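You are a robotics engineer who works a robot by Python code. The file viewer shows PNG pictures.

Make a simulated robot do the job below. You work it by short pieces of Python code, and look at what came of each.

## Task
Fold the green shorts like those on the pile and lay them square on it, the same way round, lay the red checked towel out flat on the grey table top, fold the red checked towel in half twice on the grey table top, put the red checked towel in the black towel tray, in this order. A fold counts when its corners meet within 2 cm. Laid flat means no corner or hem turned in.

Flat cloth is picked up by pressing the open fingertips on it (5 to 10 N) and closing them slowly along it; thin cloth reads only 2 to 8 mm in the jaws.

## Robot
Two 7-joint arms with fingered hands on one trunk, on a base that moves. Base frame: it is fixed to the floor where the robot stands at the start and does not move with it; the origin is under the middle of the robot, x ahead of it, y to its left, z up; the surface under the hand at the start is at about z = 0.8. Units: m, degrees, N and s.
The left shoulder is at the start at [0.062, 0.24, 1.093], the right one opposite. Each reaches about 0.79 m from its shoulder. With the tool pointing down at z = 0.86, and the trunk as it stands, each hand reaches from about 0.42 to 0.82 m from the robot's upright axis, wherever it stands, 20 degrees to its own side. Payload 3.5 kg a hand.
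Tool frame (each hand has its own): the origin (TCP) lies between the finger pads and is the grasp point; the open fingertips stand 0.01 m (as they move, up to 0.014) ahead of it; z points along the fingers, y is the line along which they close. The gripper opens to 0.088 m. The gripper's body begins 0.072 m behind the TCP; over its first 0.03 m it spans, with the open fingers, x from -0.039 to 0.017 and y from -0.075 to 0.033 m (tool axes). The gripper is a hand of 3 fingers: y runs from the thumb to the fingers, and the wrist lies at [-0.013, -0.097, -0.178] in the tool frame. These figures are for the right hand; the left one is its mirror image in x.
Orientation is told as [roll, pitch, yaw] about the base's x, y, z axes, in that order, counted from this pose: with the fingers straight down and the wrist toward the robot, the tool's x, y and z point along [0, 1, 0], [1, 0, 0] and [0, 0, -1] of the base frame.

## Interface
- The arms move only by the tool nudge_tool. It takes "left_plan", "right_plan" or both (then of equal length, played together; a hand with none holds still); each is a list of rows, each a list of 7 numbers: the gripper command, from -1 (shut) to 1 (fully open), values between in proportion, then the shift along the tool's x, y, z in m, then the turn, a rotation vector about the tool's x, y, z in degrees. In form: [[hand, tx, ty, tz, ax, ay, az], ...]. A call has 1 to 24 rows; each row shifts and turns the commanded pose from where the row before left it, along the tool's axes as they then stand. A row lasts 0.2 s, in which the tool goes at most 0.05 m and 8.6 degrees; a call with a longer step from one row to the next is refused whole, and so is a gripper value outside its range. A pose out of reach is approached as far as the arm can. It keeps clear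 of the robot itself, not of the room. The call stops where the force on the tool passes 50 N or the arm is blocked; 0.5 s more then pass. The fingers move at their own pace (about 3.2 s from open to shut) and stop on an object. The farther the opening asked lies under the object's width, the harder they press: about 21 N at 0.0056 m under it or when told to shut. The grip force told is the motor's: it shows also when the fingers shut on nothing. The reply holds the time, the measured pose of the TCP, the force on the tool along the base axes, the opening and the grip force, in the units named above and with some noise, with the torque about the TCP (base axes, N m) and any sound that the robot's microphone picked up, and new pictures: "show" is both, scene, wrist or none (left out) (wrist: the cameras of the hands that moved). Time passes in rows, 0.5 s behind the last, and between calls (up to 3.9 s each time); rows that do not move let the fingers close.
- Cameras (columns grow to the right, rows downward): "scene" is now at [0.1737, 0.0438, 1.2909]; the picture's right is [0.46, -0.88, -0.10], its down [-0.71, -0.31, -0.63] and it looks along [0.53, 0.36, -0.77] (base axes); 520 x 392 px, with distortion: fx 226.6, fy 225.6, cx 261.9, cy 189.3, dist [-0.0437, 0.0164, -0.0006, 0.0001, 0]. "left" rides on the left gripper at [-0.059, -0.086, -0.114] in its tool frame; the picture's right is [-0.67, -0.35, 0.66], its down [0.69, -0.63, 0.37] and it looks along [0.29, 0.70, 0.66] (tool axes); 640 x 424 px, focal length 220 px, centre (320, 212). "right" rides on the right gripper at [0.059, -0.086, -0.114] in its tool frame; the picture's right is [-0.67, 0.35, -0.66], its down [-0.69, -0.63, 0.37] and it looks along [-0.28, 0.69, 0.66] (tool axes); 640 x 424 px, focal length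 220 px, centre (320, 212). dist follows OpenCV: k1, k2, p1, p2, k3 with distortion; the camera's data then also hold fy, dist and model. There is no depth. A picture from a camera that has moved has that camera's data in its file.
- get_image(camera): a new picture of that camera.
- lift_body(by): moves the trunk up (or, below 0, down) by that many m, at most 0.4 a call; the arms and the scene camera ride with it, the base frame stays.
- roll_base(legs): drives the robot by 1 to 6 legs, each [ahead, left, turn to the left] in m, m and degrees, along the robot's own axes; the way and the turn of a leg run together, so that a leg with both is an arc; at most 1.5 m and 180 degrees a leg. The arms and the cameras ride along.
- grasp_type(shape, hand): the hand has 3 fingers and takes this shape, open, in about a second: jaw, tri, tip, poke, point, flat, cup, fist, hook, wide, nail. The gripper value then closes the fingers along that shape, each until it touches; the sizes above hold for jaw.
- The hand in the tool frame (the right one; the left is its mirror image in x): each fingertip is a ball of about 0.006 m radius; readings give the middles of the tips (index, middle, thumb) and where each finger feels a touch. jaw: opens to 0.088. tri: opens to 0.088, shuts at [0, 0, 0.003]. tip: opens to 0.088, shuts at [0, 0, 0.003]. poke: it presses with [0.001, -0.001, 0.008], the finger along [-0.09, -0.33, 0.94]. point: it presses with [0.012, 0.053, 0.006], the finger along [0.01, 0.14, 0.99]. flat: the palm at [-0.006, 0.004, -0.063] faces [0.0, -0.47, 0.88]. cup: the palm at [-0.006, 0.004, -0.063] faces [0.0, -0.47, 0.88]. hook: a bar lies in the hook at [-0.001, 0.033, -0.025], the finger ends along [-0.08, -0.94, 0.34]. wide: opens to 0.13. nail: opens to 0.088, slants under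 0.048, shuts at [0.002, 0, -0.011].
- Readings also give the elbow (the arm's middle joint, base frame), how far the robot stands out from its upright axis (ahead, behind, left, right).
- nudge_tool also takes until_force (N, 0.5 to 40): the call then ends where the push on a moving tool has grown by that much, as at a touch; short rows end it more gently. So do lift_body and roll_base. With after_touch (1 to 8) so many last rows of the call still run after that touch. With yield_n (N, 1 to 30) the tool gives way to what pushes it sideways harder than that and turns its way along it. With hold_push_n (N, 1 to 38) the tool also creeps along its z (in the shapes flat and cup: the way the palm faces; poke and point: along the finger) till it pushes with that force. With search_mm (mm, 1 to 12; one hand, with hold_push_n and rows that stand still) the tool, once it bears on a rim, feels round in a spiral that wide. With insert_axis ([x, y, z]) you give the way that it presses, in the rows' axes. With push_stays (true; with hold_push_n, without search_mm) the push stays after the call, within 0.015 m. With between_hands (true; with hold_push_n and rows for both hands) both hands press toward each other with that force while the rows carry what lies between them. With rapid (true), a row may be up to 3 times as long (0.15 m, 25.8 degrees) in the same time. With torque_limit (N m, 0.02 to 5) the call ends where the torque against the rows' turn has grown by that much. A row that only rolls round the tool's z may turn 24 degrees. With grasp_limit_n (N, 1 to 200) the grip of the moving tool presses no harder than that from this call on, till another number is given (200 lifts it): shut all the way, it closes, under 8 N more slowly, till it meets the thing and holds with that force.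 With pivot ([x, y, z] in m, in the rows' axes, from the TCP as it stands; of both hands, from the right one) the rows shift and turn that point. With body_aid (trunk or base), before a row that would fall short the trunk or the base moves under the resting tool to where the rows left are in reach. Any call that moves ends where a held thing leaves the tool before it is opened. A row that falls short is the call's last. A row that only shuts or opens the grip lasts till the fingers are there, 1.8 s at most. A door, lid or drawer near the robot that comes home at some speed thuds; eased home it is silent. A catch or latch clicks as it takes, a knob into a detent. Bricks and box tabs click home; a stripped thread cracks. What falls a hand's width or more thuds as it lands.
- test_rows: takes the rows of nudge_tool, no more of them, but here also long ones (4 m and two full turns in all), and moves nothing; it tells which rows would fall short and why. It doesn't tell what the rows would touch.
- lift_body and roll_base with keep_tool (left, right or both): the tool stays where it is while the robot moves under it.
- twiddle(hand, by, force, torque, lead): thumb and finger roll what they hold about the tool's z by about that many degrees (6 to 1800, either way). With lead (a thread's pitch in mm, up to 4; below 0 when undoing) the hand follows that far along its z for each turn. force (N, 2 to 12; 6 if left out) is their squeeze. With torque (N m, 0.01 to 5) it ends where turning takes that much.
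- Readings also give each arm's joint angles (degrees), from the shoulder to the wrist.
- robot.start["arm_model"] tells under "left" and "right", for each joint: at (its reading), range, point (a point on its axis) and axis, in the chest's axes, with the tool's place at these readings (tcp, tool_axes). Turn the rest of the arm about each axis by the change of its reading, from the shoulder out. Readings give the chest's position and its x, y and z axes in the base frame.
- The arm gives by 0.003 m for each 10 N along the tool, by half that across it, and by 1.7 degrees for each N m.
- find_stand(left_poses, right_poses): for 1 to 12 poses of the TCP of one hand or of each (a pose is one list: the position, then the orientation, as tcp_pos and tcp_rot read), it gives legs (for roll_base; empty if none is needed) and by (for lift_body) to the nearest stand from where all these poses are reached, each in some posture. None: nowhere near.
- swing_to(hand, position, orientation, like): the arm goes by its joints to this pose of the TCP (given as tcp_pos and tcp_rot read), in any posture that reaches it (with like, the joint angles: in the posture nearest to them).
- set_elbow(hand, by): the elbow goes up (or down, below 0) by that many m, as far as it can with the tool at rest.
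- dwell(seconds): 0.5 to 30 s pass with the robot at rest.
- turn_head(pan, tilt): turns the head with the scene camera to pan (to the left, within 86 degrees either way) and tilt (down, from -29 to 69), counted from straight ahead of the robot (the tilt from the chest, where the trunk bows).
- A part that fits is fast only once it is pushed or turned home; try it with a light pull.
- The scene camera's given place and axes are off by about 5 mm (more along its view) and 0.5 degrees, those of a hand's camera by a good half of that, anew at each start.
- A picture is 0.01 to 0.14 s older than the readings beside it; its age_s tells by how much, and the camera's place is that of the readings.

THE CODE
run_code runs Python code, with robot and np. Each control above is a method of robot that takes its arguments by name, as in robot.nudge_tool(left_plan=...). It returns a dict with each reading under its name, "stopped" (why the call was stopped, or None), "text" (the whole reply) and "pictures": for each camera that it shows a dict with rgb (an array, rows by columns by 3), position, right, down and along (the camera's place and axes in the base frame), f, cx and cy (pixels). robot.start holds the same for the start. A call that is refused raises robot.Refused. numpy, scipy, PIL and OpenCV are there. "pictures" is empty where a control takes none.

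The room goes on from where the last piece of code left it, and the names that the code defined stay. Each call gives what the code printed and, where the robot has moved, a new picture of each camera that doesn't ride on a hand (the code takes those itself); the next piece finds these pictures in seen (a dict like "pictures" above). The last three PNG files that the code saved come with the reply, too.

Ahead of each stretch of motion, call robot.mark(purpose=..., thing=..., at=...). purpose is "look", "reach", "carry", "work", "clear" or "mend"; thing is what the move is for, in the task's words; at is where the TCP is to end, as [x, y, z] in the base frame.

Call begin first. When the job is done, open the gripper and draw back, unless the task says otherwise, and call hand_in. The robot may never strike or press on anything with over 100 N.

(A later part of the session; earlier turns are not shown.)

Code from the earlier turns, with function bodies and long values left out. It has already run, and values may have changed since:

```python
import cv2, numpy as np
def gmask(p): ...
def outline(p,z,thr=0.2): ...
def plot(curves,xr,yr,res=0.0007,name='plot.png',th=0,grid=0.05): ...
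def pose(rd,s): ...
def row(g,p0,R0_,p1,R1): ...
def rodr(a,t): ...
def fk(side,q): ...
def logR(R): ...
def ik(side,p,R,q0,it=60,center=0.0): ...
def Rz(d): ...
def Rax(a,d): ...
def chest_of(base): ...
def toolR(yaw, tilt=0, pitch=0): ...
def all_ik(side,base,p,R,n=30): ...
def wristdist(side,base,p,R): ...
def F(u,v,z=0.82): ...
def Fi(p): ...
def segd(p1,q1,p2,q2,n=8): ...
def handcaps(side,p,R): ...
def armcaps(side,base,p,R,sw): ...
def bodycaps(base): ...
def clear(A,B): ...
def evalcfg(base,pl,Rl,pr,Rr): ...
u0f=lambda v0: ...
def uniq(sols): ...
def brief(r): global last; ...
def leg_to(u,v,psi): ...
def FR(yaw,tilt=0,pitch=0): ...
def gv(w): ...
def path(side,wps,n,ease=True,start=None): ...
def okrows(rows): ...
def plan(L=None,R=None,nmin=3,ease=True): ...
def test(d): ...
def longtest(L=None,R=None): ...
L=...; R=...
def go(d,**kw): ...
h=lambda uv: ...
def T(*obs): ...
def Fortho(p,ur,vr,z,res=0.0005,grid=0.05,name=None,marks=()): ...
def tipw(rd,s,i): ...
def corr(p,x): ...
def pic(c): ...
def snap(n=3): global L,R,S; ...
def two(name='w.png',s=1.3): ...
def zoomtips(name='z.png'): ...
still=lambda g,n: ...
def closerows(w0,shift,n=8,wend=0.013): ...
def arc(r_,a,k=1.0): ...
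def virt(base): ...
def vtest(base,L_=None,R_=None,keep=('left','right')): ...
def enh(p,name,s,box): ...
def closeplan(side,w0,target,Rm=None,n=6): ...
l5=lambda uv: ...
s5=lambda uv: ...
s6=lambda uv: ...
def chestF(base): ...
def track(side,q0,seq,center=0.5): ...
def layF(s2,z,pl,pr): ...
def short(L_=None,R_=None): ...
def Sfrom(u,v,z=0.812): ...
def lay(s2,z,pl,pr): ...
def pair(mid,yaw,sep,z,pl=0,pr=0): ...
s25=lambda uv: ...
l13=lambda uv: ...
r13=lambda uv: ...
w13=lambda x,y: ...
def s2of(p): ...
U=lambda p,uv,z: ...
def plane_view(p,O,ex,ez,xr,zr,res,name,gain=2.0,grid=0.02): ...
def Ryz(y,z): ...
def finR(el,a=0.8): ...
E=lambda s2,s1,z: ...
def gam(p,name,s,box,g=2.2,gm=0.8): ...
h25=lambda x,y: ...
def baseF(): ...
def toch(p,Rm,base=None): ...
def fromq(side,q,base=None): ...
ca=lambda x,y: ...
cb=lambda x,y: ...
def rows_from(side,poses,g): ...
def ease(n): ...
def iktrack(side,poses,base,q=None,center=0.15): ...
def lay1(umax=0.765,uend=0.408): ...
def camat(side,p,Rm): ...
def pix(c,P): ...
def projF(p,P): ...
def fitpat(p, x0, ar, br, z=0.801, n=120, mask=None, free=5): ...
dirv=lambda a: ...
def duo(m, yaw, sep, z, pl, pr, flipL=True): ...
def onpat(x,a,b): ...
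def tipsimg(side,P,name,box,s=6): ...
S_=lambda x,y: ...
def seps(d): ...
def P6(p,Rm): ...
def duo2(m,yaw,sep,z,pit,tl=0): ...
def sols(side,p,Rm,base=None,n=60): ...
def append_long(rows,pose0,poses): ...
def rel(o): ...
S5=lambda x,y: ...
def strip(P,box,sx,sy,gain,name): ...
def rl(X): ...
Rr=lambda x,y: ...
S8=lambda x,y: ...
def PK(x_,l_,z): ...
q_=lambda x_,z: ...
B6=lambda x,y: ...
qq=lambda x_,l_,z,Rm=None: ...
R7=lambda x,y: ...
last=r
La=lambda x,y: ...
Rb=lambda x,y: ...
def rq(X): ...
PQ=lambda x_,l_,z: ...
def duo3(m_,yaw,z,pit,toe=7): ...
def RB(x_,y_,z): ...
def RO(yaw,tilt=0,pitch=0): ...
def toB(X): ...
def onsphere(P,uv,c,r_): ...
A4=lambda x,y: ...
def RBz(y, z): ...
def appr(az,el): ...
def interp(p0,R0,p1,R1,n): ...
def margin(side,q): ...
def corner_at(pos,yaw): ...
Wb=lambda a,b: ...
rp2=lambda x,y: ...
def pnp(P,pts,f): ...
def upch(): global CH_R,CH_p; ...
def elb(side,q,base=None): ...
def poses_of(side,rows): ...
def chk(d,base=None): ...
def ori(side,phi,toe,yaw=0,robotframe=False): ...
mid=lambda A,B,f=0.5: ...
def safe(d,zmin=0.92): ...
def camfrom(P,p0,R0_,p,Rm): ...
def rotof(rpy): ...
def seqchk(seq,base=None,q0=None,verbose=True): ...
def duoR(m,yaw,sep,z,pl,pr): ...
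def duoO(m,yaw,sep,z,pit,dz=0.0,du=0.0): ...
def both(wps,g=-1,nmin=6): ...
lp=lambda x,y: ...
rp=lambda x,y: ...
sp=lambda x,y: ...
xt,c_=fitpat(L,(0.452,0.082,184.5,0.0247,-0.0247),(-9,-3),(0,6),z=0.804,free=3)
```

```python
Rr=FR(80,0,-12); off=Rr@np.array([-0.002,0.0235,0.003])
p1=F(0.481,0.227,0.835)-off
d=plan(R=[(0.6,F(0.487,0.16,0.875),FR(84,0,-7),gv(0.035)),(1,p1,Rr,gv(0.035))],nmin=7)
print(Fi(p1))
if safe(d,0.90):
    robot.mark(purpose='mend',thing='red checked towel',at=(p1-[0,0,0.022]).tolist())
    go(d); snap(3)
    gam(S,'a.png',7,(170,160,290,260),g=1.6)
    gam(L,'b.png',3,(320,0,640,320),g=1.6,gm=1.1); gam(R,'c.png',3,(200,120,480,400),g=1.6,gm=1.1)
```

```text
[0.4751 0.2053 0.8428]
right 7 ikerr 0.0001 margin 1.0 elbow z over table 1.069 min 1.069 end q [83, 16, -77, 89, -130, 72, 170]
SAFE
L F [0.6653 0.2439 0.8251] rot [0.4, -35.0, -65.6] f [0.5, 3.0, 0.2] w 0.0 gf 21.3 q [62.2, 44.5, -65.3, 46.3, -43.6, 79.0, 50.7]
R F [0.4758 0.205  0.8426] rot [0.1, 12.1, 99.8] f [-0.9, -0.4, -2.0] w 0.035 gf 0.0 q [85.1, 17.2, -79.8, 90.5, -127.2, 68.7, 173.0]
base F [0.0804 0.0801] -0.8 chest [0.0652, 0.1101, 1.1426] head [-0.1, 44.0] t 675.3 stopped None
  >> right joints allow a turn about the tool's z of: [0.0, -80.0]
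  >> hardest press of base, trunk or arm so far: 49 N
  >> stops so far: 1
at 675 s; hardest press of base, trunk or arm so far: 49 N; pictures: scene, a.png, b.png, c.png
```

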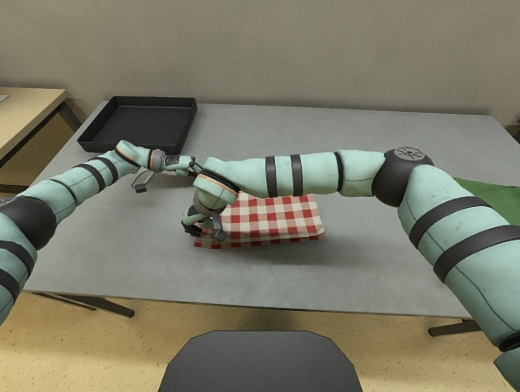

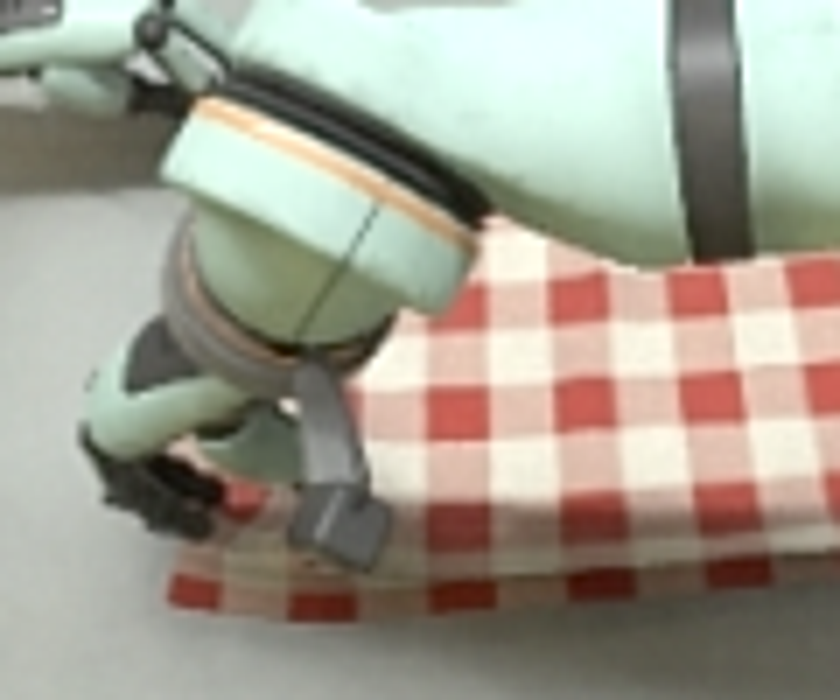

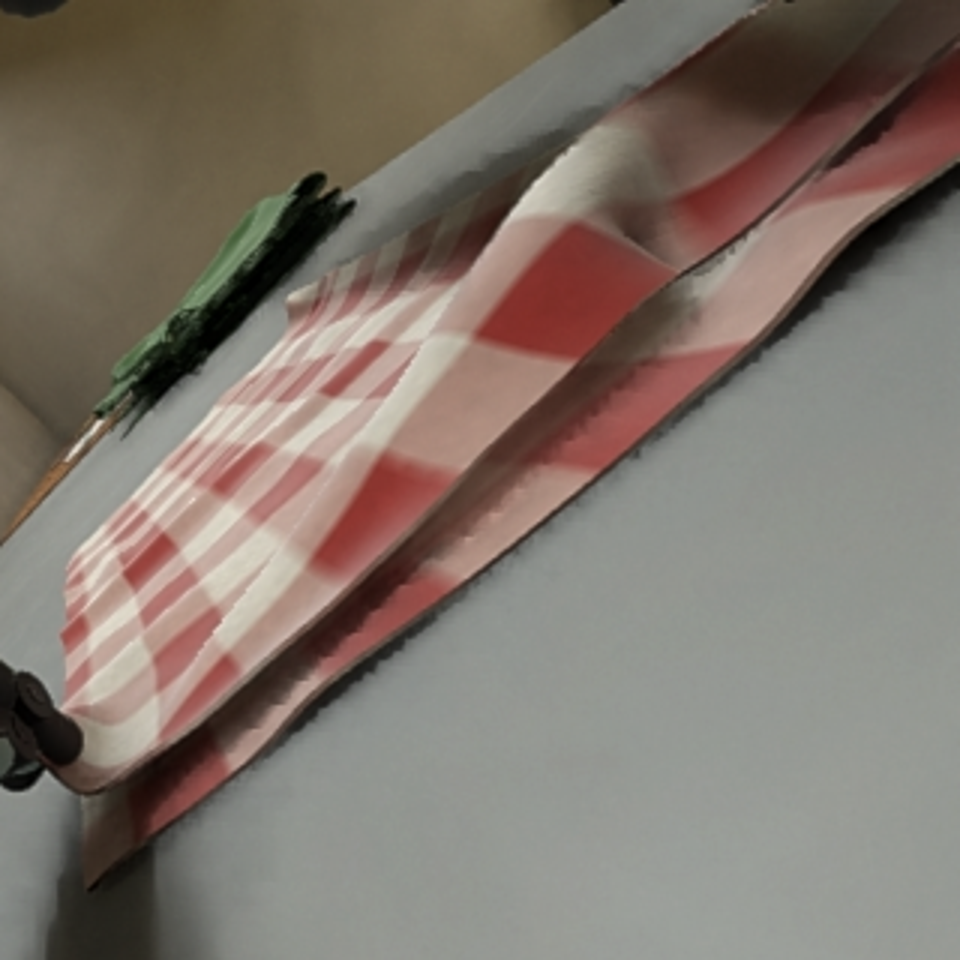

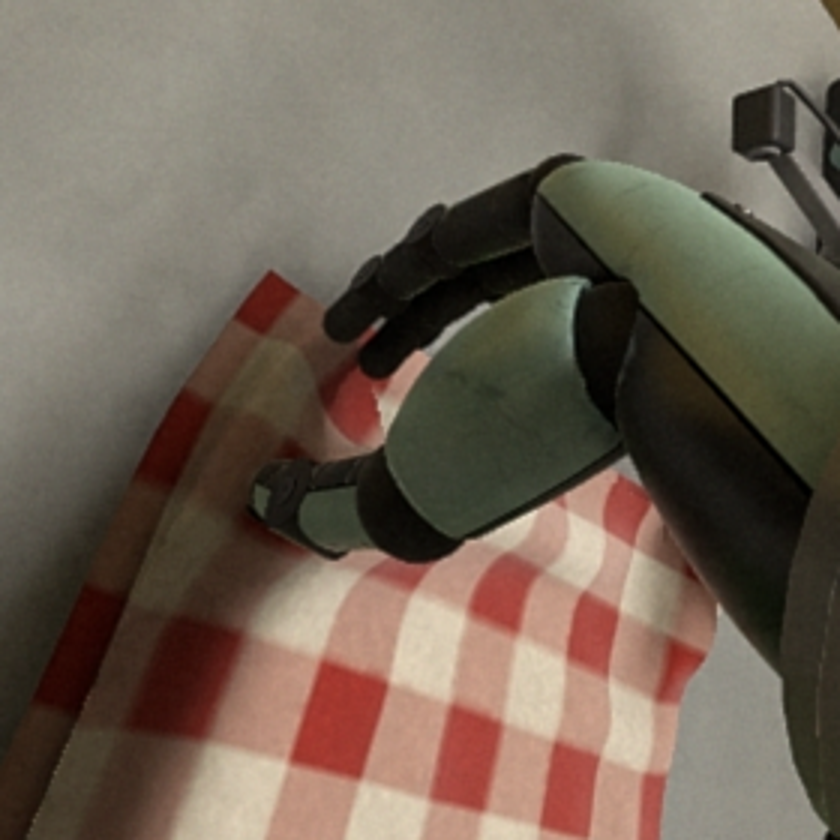

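```python
Rr=FR(75,0,-12); off=Rr@np.array([-0.002,0.0235,0.003])
p1=F(0.478,0.2225,0.8135)-off; p2=F(0.465,0.2265,0.8125)-off
d=plan(R=[(0.55,p1,Rr,gv(0.035)),(1,p2,Rr,gv(0.035))],nmin=7)
if safe(d,0.90):
    go(d); snap(3)
    gam(S,'a.png',7,(170,160,290,260),g=1.6)
    gam(L,'b.png',3,(320,0,640,320),g=1.6,gm=1.1); gam(R,'c.png',3,(200,120,480,400),g=1.6,gm=1.1)
```

```text
right 7 ikerr 0.0001 margin 1.0 elbow z over table 0.999 min 0.999 end q [69, 12, -68, 92, -150, 85, 168]
SAFE
L F [0.6658 0.245  0.8251] rot [0.3, -35.1, -65.6] f [0.0, 2.8, -2.5] w 0.0 gf 21.0 q [62.3, 44.2, -65.4, 45.4, -43.7, 79.6, 50.2]
R F [0.4569 0.2056 0.8202] rot [-0.4, 11.8, 95.2] f [0.0, -1.2, -2.3] w 0.035 gf 0.0 q [72.4, 13.8, -71.7, 93.5, -146.2, 80.6, 172.7]
base F [0.0804 0.0801] -0.8 chest [0.0648, 0.1099, 1.1432] head [-0.1, 44.0] t 677.2 stopped None
  >> right joints allow a turn about the tool's z of: [0.0, -90.0]
  >> hardest press of base, trunk or arm so far: 49 N
  >> stops so far: 1
at 677 s; hardest press of base, trunk or arm so far: 49 N; pictures: scene, a.png, b.png, c.png
```

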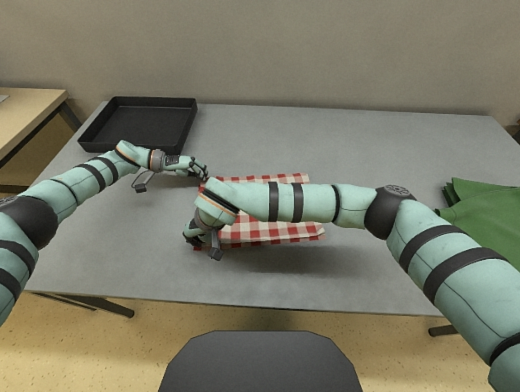

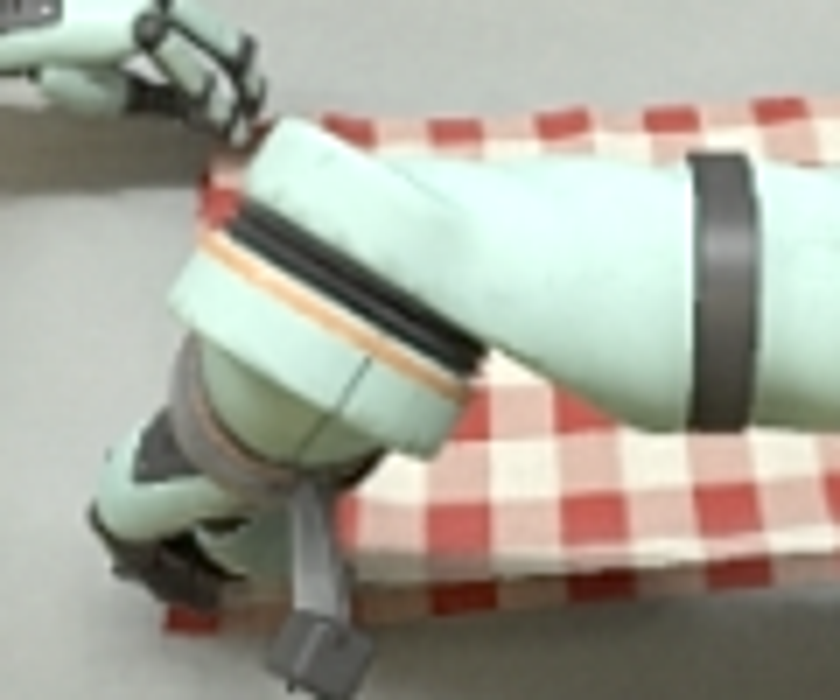

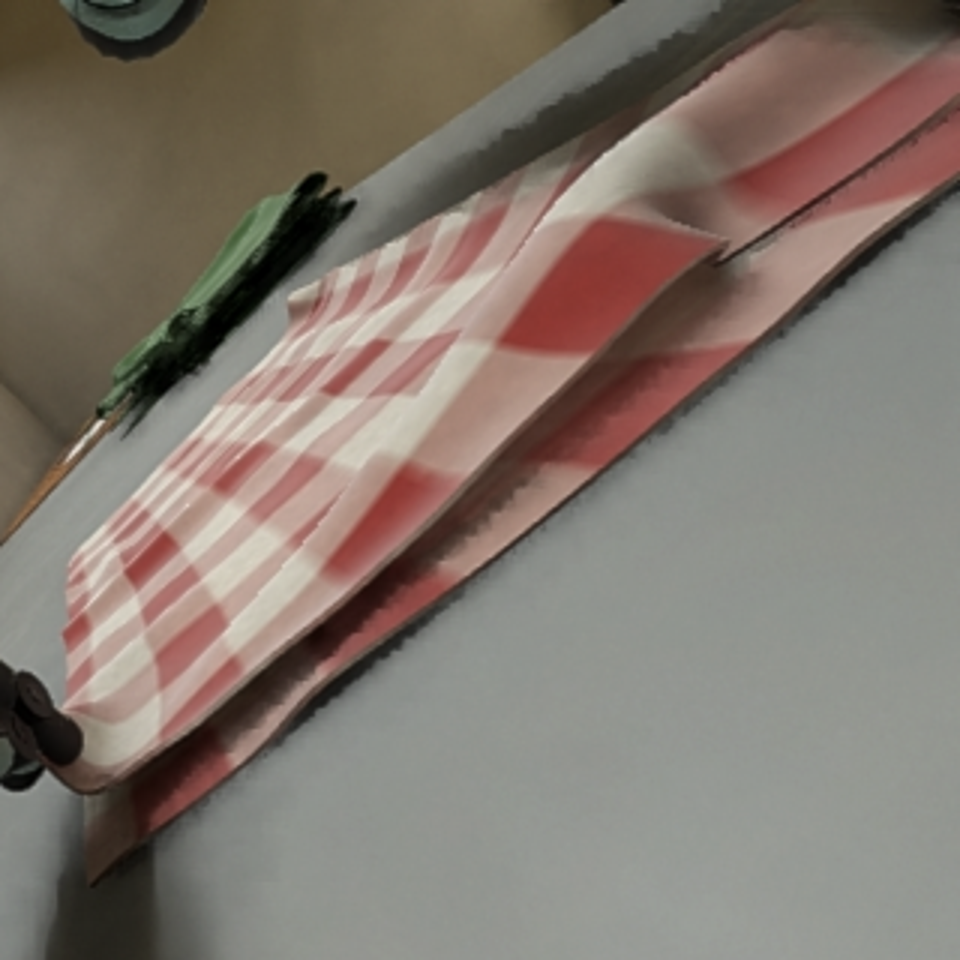

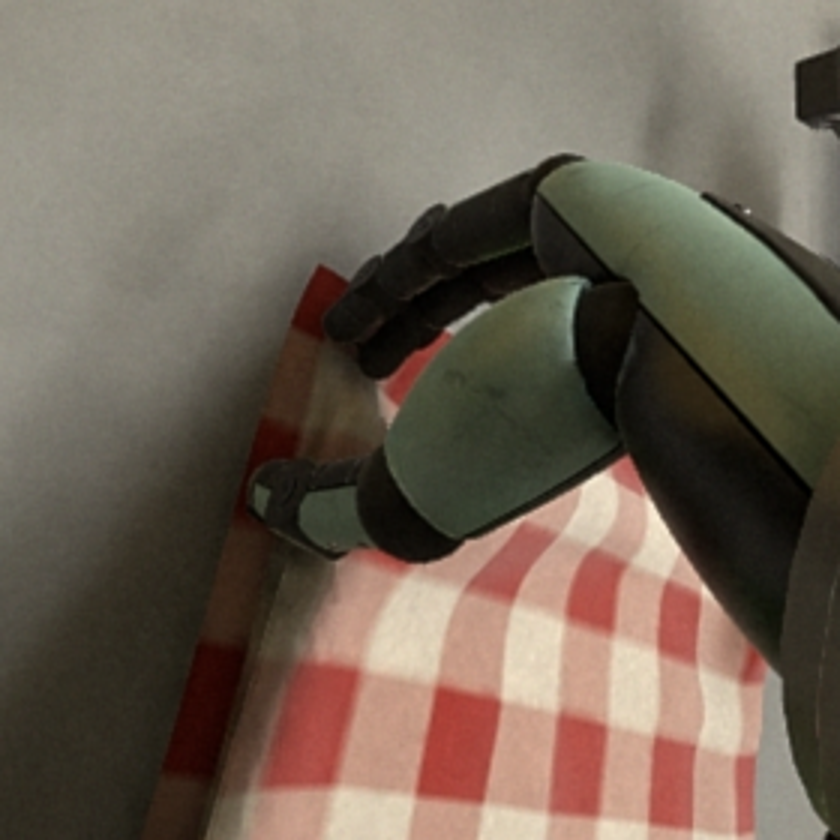

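```python
r=robot.nudge_tool(right_plan=still(gv(0.035),5),hold_push_n=6,push_stays=True); brief(r)
p,Rl=pose(last,'left')
d=plan(L=[(1,F(0.674,0.2485,0.823),Rl,-1)],nmin=3)
if safe(d,0.90):
    go(d); snap(3)
    gam(S,'a.png',7,(170,160,290,260),g=1.6)
    gam(L,'b.png',3,(320,0,640,320),g=1.6,gm=1.1); gam(R,'c.png',3,(200,120,480,400),g=1.6,gm=1.1)
```

```text
L F [0.6655 0.245  0.8251] rot [0.3, -35.0, -65.5] f [0.0, 3.0, -2.5] w 0.0 gf 21.2 q [62.3, 44.1, -65.5, 45.2, -43.7, 79.7, 50.2]
R F [0.4567 0.205  0.8156] rot [-0.3, 11.3, 95.2] f [0.1, 0.9, 7.9] w 0.0348 gf 0.1 q [71.6, 13.9, -71.7, 93.4, -146.6, 79.8, 172.6]
base F [0.0804 0.0801] -0.8 chest [0.0641, 0.1096, 1.1431] head [-0.1, 44.0] t 678.3 stopped None
  >> left_mean force: [-0.03, 2.95, -2.57]
  >> right_mean force: [0.03, 0.28, 3.02]
  >> right_still pressing with: 6
  >> right joints allow a turn about the tool's z of: [0.0, -90.0]
  >> hardest press of base, trunk or arm so far: 49 N
  >> stops so far: 1
left 3 ikerr 0.0 margin 34.0 elbow z over table 1.026 min 1.026 end q [64, 40, -66, 36, -45, 86, 46]
SAFE
L F [0.6745 0.248  0.8234] rot [0.3, -35.0, -65.5] f [-2.6, 2.7, -0.1] w 0.0 gf 20.4 q [63.9, 41.4, -66.2, 38.5, -44.7, 84.0, 47.4]
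R F [0.4569 0.2044 0.8161] rot [-0.3, 11.4, 95.2] f [1.0, -0.3, 6.2] w 0.0346 gf 0.1 q [71.7, 14.0, -71.7, 93.5, -146.6, 79.9, 172.7]
base F [0.0804 0.0801] -0.8 chest [0.0646, 0.1094, 1.1431] head [-0.1, 44.0] t 679.4 stopped None
  >> right_still pressing with: 6
  >> left joints allow a turn about the tool's z of: [10.0, -130.0]
  >> hardest press of base, trunk or arm so far: 49 N
  >> stops so far: 1
at 679 s; hardest press of base, trunk or arm so far: 49 N; pictures: scene, a.png, b.png, c.png
```

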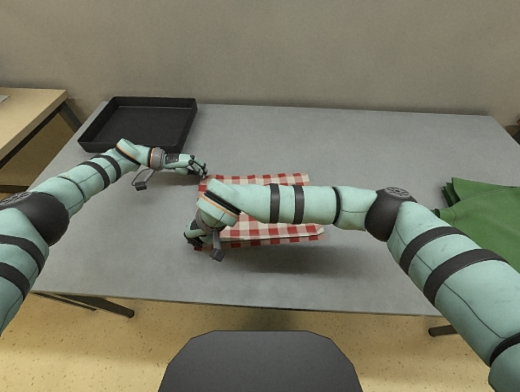

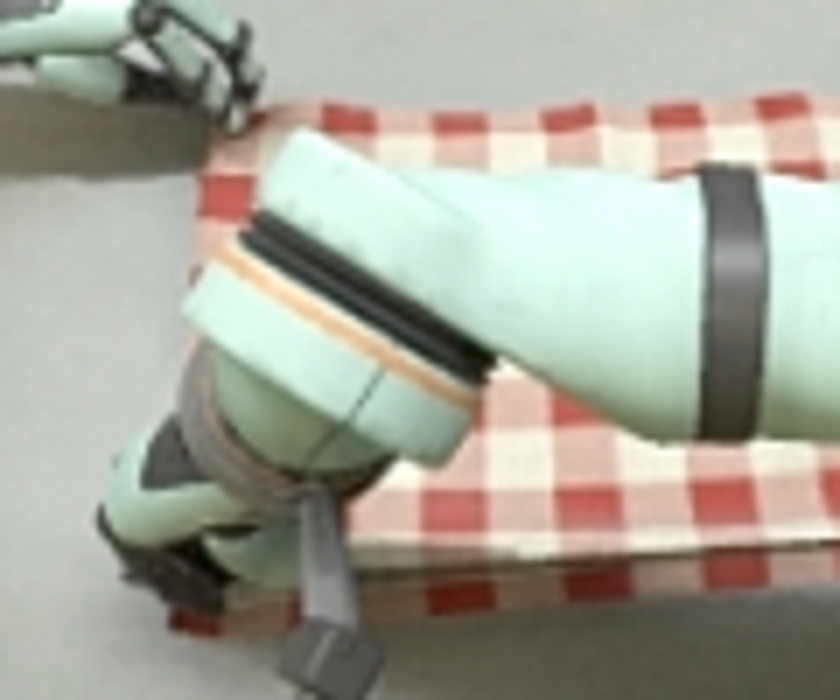

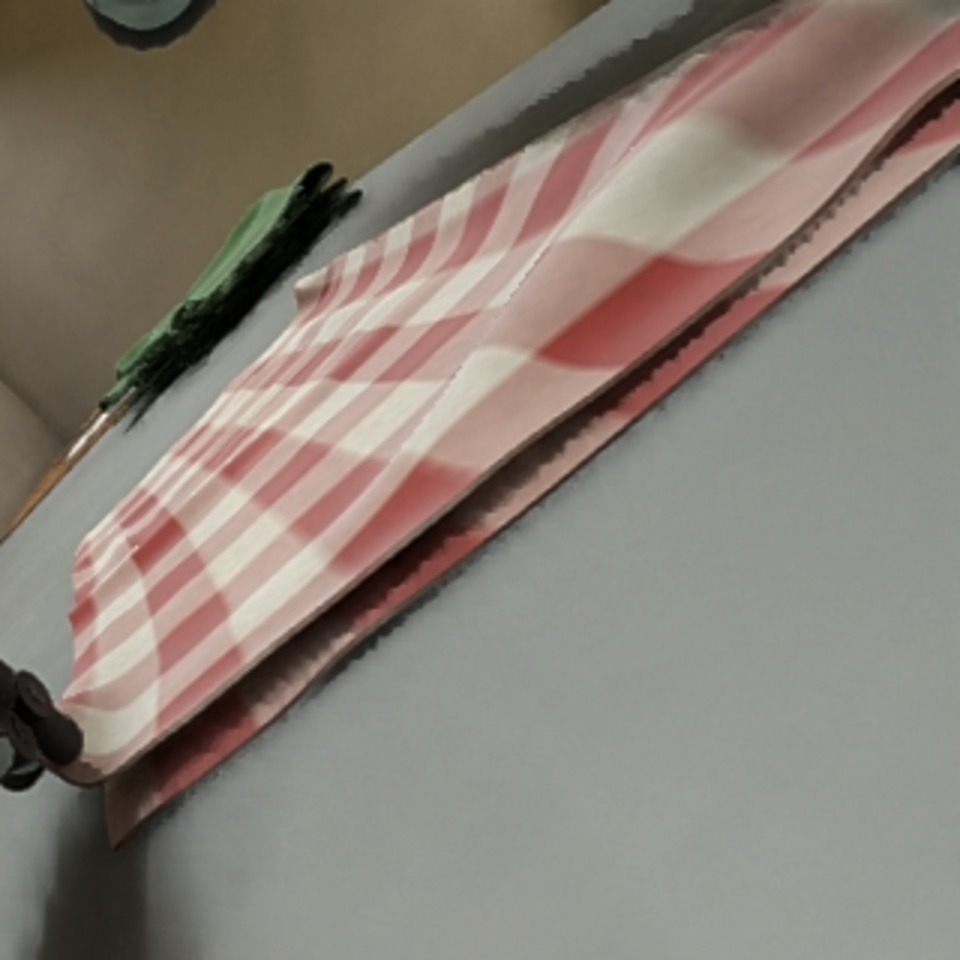

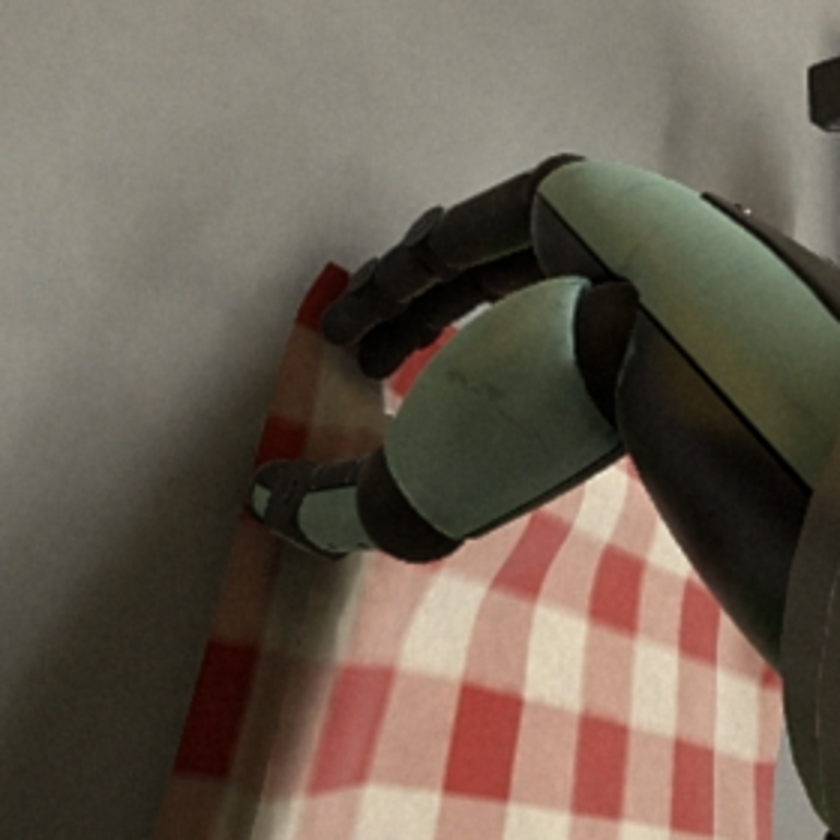

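```python
snap(5)
gam(L,'a.png',4,(320,80,600,320),g=1.6,gm=1.1)
f3=lambda x,y:(320+x/3-0.33,y/3-0.33)
print('bottom corner',U(L,f3(116,850),0.80))
for q in [(155,815),(255,730),(350,645),(470,535),(630,420),(785,290)]: print('bot',U(L,f3(*q),0.80))
for q in [(160,735),(245,675),(350,570),(480,470),(615,365),(760,260)]: print('top',[U(L,f3(*q),z)[:2] for z in (0.805,0.81,0.815)])
Fortho(S,(0.6,0.76),(-0.12,0.32),0.803,res=0.0004,name='b.png',grid=0.02)
print(Fi(L['position']))
```

```text
bottom corner [0.6722 0.2639 0.8   ]
bot [0.6611 0.2621 0.8   ]
bot [0.6348 0.2593 0.8   ]
bot [0.6117 0.2556 0.8   ]
bot [0.5847 0.2506 0.8   ]
bot [0.5583 0.2531 0.8   ]
bot [0.5336 0.2506 0.8   ]
top [array([0.6534, 0.2452]), array([0.6497, 0.256 ]), array([0.646 , 0.2668])]
top [array([0.6303, 0.2484]), array([0.6285, 0.259 ]), array([0.6267, 0.2695])]
top [array([0.6022, 0.2412]), array([0.6026, 0.2523]), array([0.6031, 0.2635])]
top [array([0.5752, 0.2433]), array([0.5779, 0.2542]), array([0.5806, 0.2652])]
top [array([0.5517, 0.2447]), array([0.5563, 0.2555]), array([0.5609, 0.2664])]
top [array([0.5322, 0.2481]), array([0.5384, 0.2587]), array([0.5446, 0.2692])]
[0.6079 0.3777 0.8663]
at 679 s; hardest press of base, trunk or arm so far: 49 N; pictures: a.png, b.png
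```

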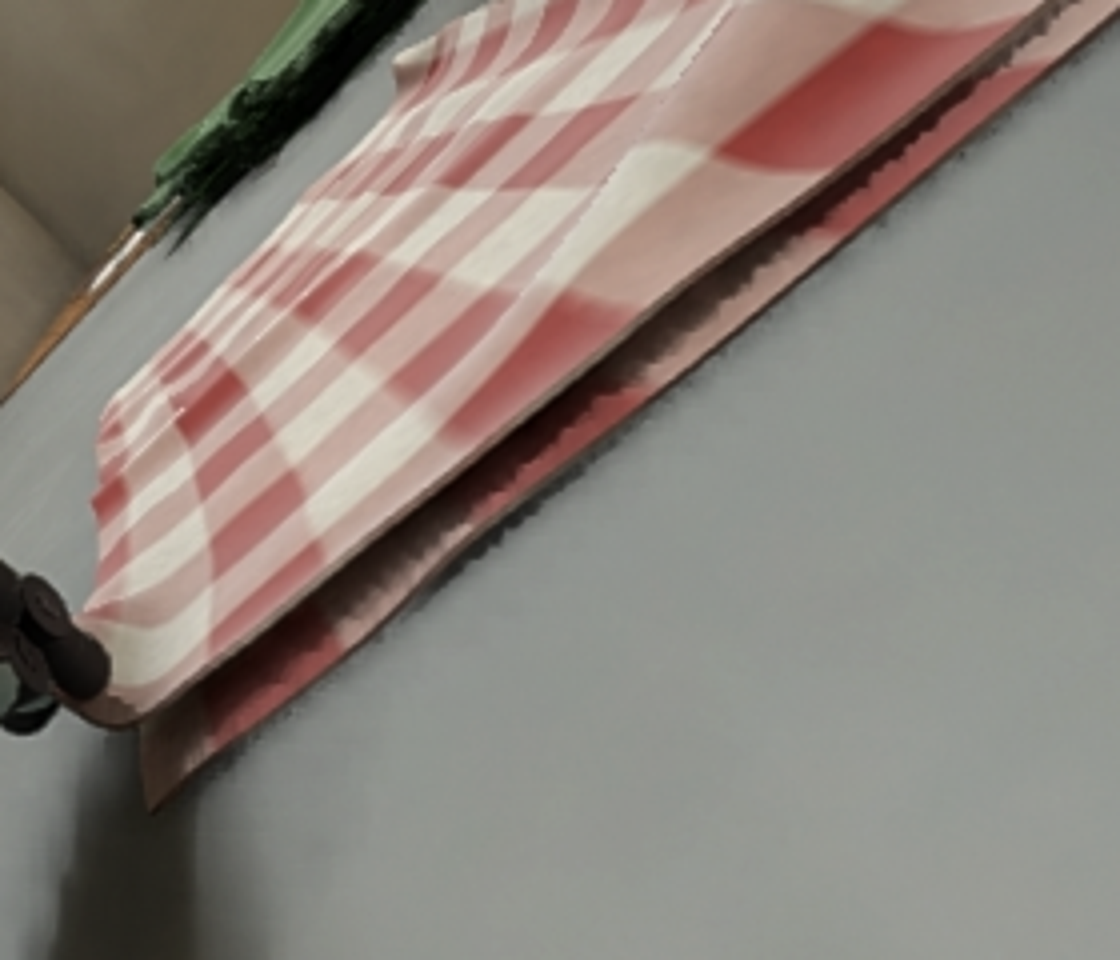

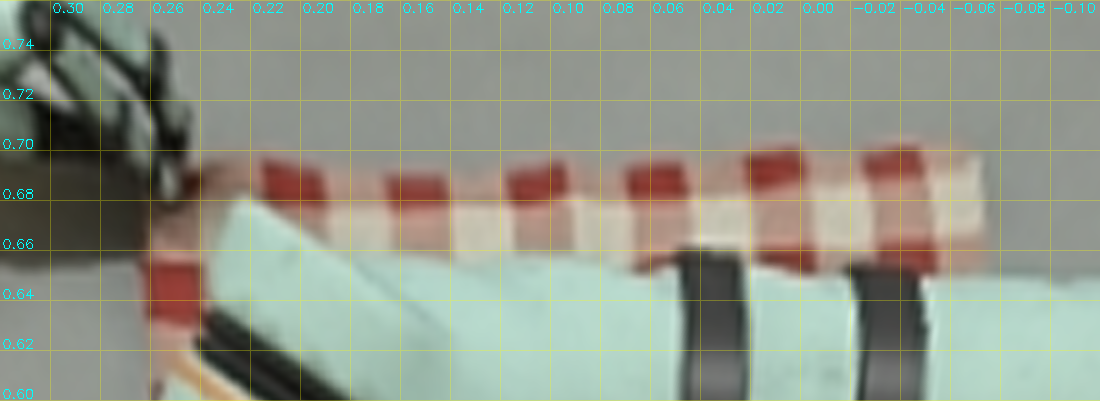

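```python
Rr=FR(83,0,-2); g=gv(0.046)
c0=np.array([0.494,0.193]); dr=-dirv(5)
pl,Rl=pose(last,'left')
d=plan(R=[(0.22,F(0.462,0.203,0.834),FR(77,0,-10),g),(0.45,F(c0[0]+0.002,c0[1],0.831),Rr,g),(0.65,F(*c0,0.8148),Rr,g),(1,F(*(c0+0.019*dr),0.8148),Rr,g)],
       L=[(0.22,pl,Rl,-1),(0.45,pl,Rl,-1),(0.65,pl,Rl,-1),(1,F(0.662,0.2475,0.8215),Rl,-1)],nmin=14,ease=False)
if safe(d,0.90):
    go(d); snap(4)
    gam(L,'a.png',3,(320,0,640,320),g=1.6,gm=1.1)
    Fortho(S,(0.42,0.76),(-0.12,0.32),0.803,res=0.0005,name='b.png',grid=0.02)
    gam(R,'c.png',3,(200,120,480,400),g=1.6,gm=1.1)
```

```text
left 14 ikerr 0.0 margin 34.0 elbow z over table 1.024 min 1.024 end q [61, 44, -64, 44, -45, 81, 49]
right 14 ikerr 0.0001 margin 2.0 elbow z over table 0.97 min 0.97 end q [61, 17, -62, 94, -144, 75, 154]
SAFE
L F [0.6622 0.2475 0.8217] rot [0.3, -35.0, -65.5] f [2.0, 1.8, -0.6] w 0.0 gf 20.9 q [61.5, 44.7, -65.3, 46.3, -43.6, 79.3, 50.0]
R F [0.4749 0.1904 0.8128] rot [0.1, 2.2, 102.5] f [1.8, 1.4, 3.0] w 0.0452 gf 0.1 q [64.9, 19.4, -66.8, 95.3, -140.1, 69.7, 160.1]
base F [0.0804 0.0801] -0.8 chest [0.0647, 0.1096, 1.1432] head [-0.1, 44.0] t 682.9 stopped None
  >> left joints allow a turn about the tool's z of: [20.0, -130.0]
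  >> right joints allow a turn about the tool's z of: [10.0, -100.0]
  >> hardest press of base, trunk or arm so far: 49 N
  >> stops so far: 1
at 683 s; hardest press of base, trunk or arm so far: 49 N; pictures: scene, a.png, b.png, c.png
```

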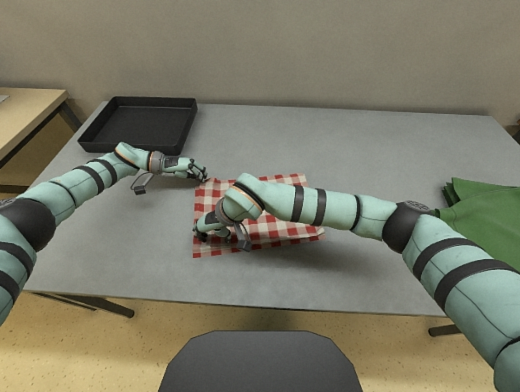

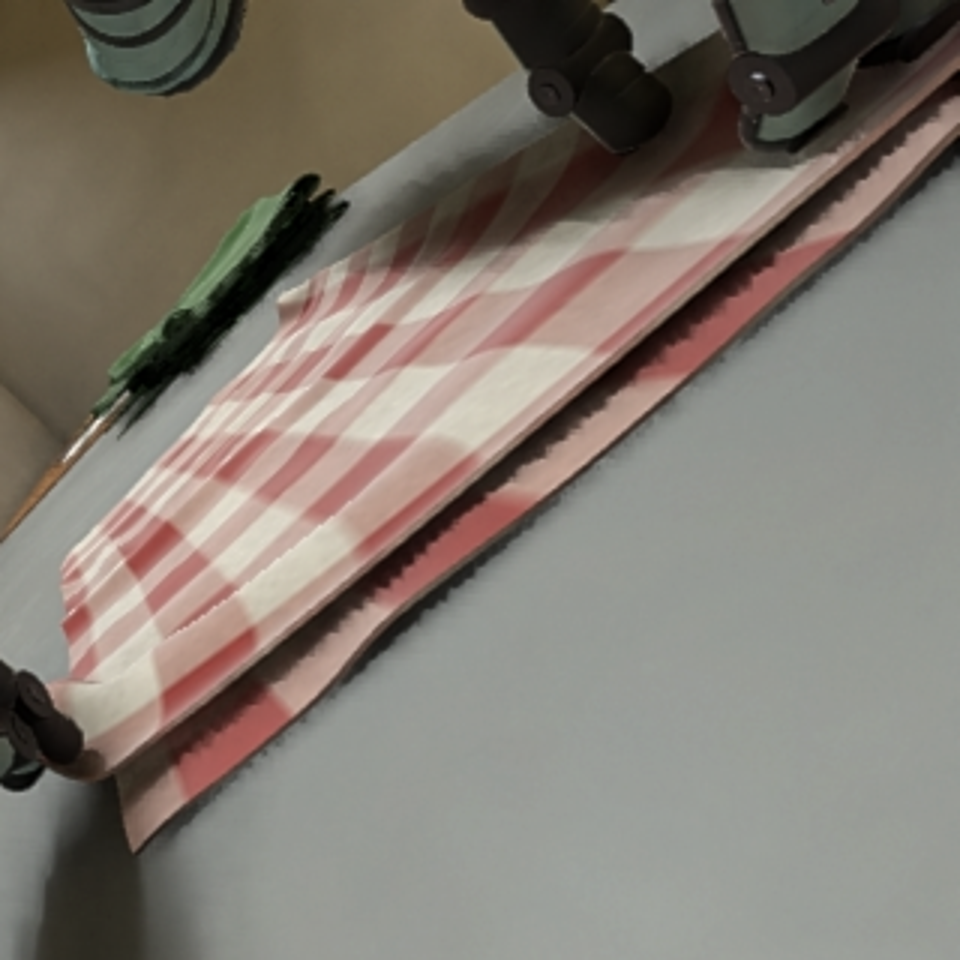

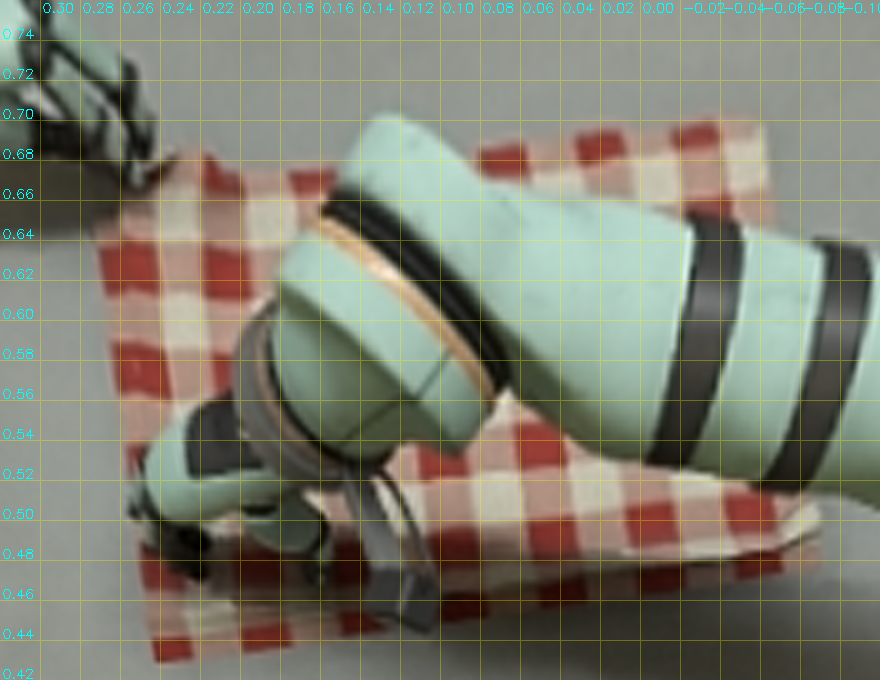

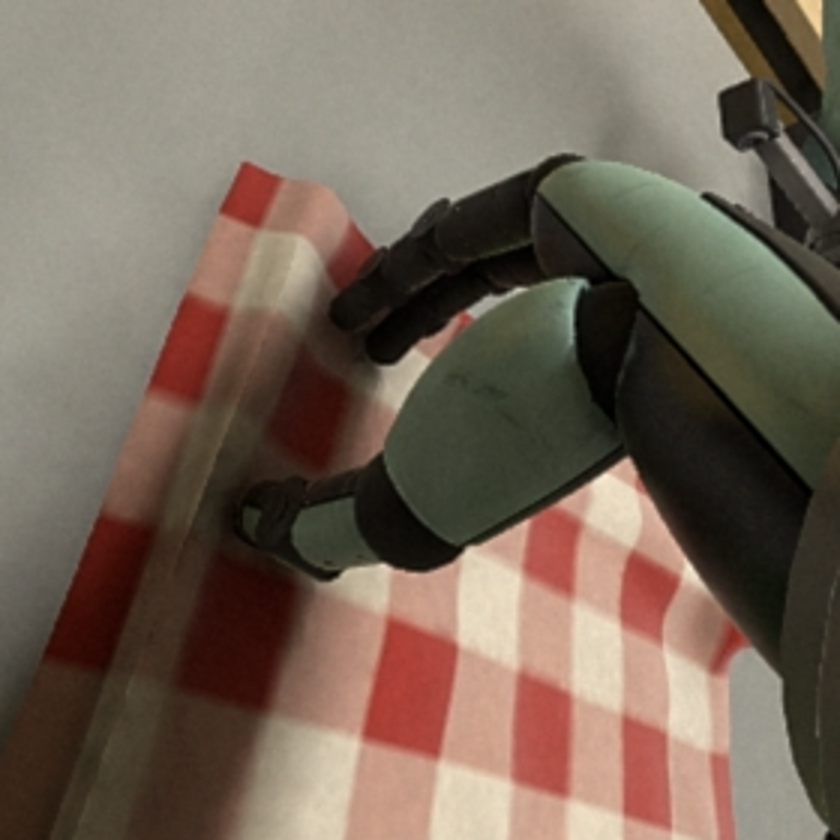

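```python
print('bottom corner',U(L,f3(136,853),0.80))
for q in [(187,805),(295,717),(400,610),(540,497),(690,375),(845,235)]: print('bot',U(L,f3(*q),0.80))
for q in [(162,725),(257,640),(365,565),(485,460),(605,355),(745,240)]: print('top',[U(L,f3(*q),z)[:2] for z in (0.81,0.815,0.82)])
gam(S,'a.png',10,(180,165,260,265),g=1.6)
gam(S,'b.png',10,(270,165,340,255),g=1.6)
gam(R,'c.png',1.5,(0,0,640,424),g=1.6,gm=1.1)
```

```text
bottom corner [0.6531 0.2713 0.8   ]
bot [0.6397 0.2684 0.8   ]
bot [0.6141 0.2663 0.8   ]
bot [0.5893 0.2589 0.8   ]
bot [0.5629 0.2574 0.8   ]
bot [0.5383 0.2558 0.8   ]
bot [0.5134 0.2512 0.8   ]
top [array([0.6354, 0.2557]), array([0.6317, 0.2668]), array([0.6281, 0.2779])]
top [array([0.6106, 0.2531]), array([0.6092, 0.2644]), array([0.6078, 0.2758])]
top [array([0.5882, 0.2575]), array([0.5889, 0.2685]), array([0.5895, 0.2794])]
top [array([0.5645, 0.2553]), array([0.5673, 0.2664]), array([0.5701, 0.2776])]
top [array([0.5433, 0.2533]), array([0.5481, 0.2646]), array([0.5528, 0.2759])]
top [array([0.5231, 0.2533]), array([0.5297, 0.2646]), array([0.5363, 0.2759])]
at 683 s; hardest press of base, trunk or arm so far: 49 N; pictures: a.png, b.png, c.png
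```

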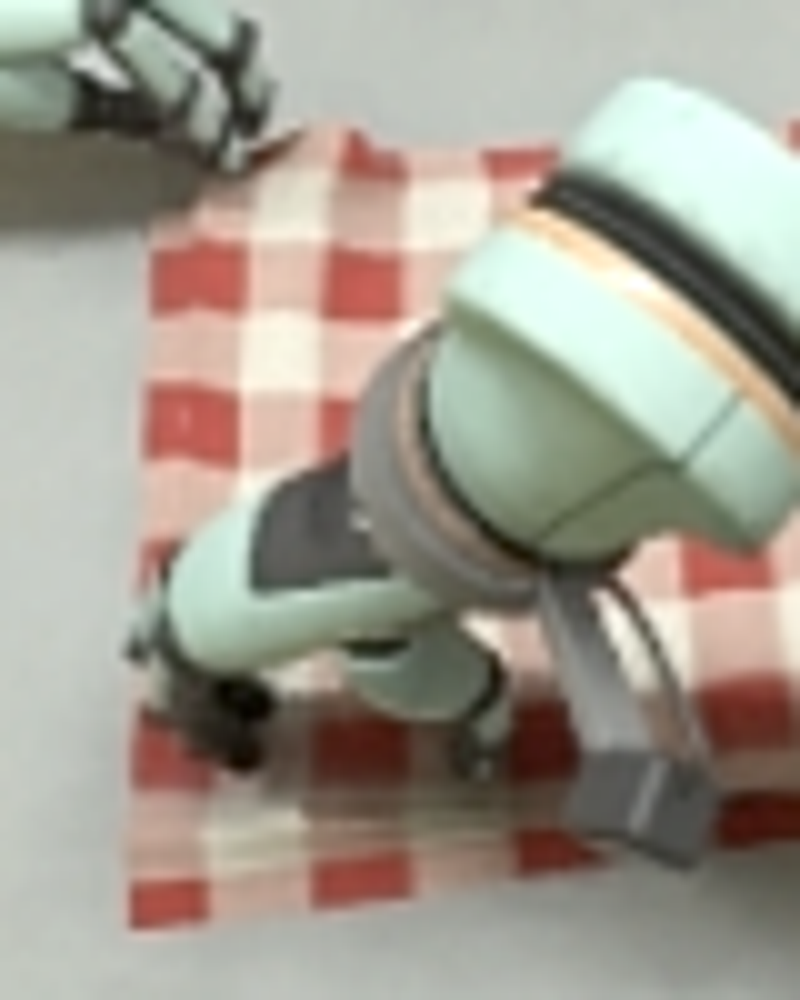

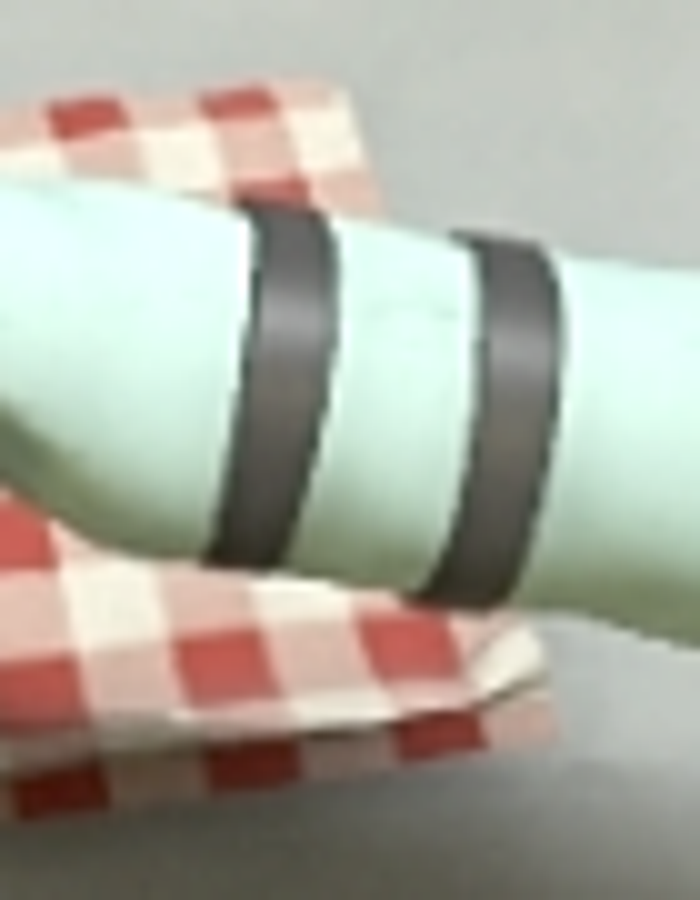

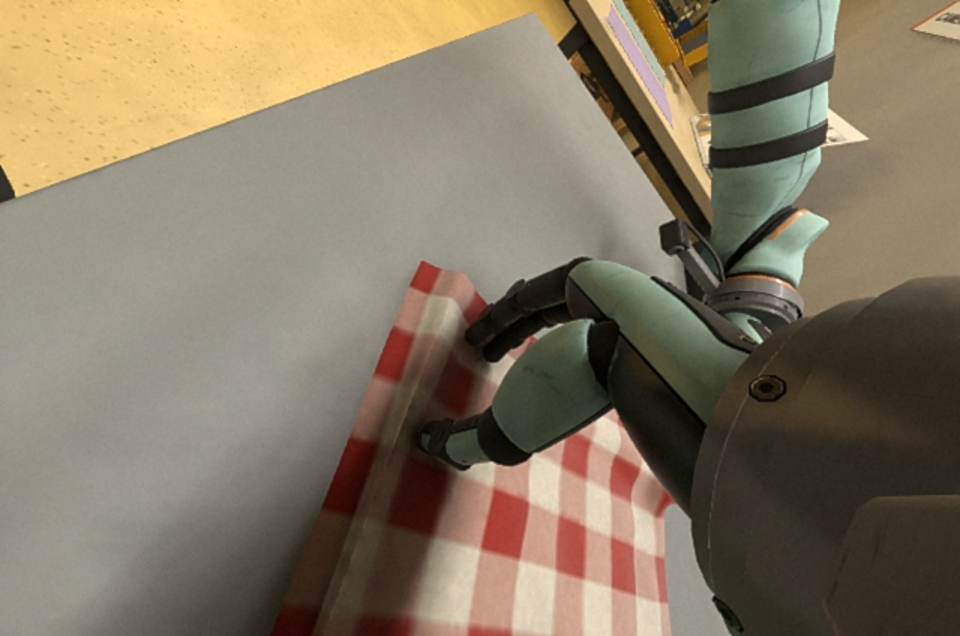

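```python
pl,Rl=pose(last,'left'); Rr=FR(83,0,-2)
d=plan(R=[(0.35,F(0.475,0.1905,0.8175),Rr,g),(1,F(0.463,0.189,0.8175),Rr,g)],
       L=[(0.35,F(0.653,0.252,0.822),Rl,-1),(1,F(0.644,0.2545,0.822),Rl,-1)],nmin=6,ease=False)
if safe(d,0.90):
    go(d); snap(4)
    gam(L,'a.png',3,(320,0,640,320),g=1.6,gm=1.1)
    Fortho(S,(0.40,0.74),(-0.12,0.32),0.803,res=0.0005,name='b.png',grid=0.02)
    gam(R,'c.png',3,(200,120,480,400),g=1.6,gm=1.1)
```

```text
left 6 ikerr 0.0 margin 44.0 elbow z over table 1.025 min 1.025 end q [59, 48, -64, 53, -43, 77, 51]
right 6 ikerr 0.0001 margin 14.0 elbow z over table 0.97 min 0.97 end q [61, 17, -62, 97, -146, 76, 156]
SAFE
L F [0.6436 0.2547 0.822 ] rot [0.3, -35.0, -65.5] f [0.7, 1.9, -1.9] w 0.0 gf 20.6 q [58.5, 49.3, -64.2, 54.9, -42.4, 75.1, 52.1]
R F [0.4625 0.1895 0.816 ] rot [0.2, 2.3, 103.0] f [-0.1, -0.8, -0.1] w 0.0458 gf 0.1 q [64.6, 19.9, -67.2, 98.1, -141.5, 70.8, 161.7]
base F [0.0804 0.0801] -0.8 chest [0.0648, 0.1097, 1.1431] head [-0.1, 44.0] t 684.5 stopped None
  >> left joints allow a turn about the tool's z of: [30.0, -210.0]
  >> right joints allow a turn about the tool's z of: [10.0, -110.0]
  >> hardest press of base, trunk or arm so far: 49 N
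  >> stops so far: 1
at 684 s; hardest press of base, trunk or arm so far: 49 N; pictures: scene, a.png, b.png, c.png
```

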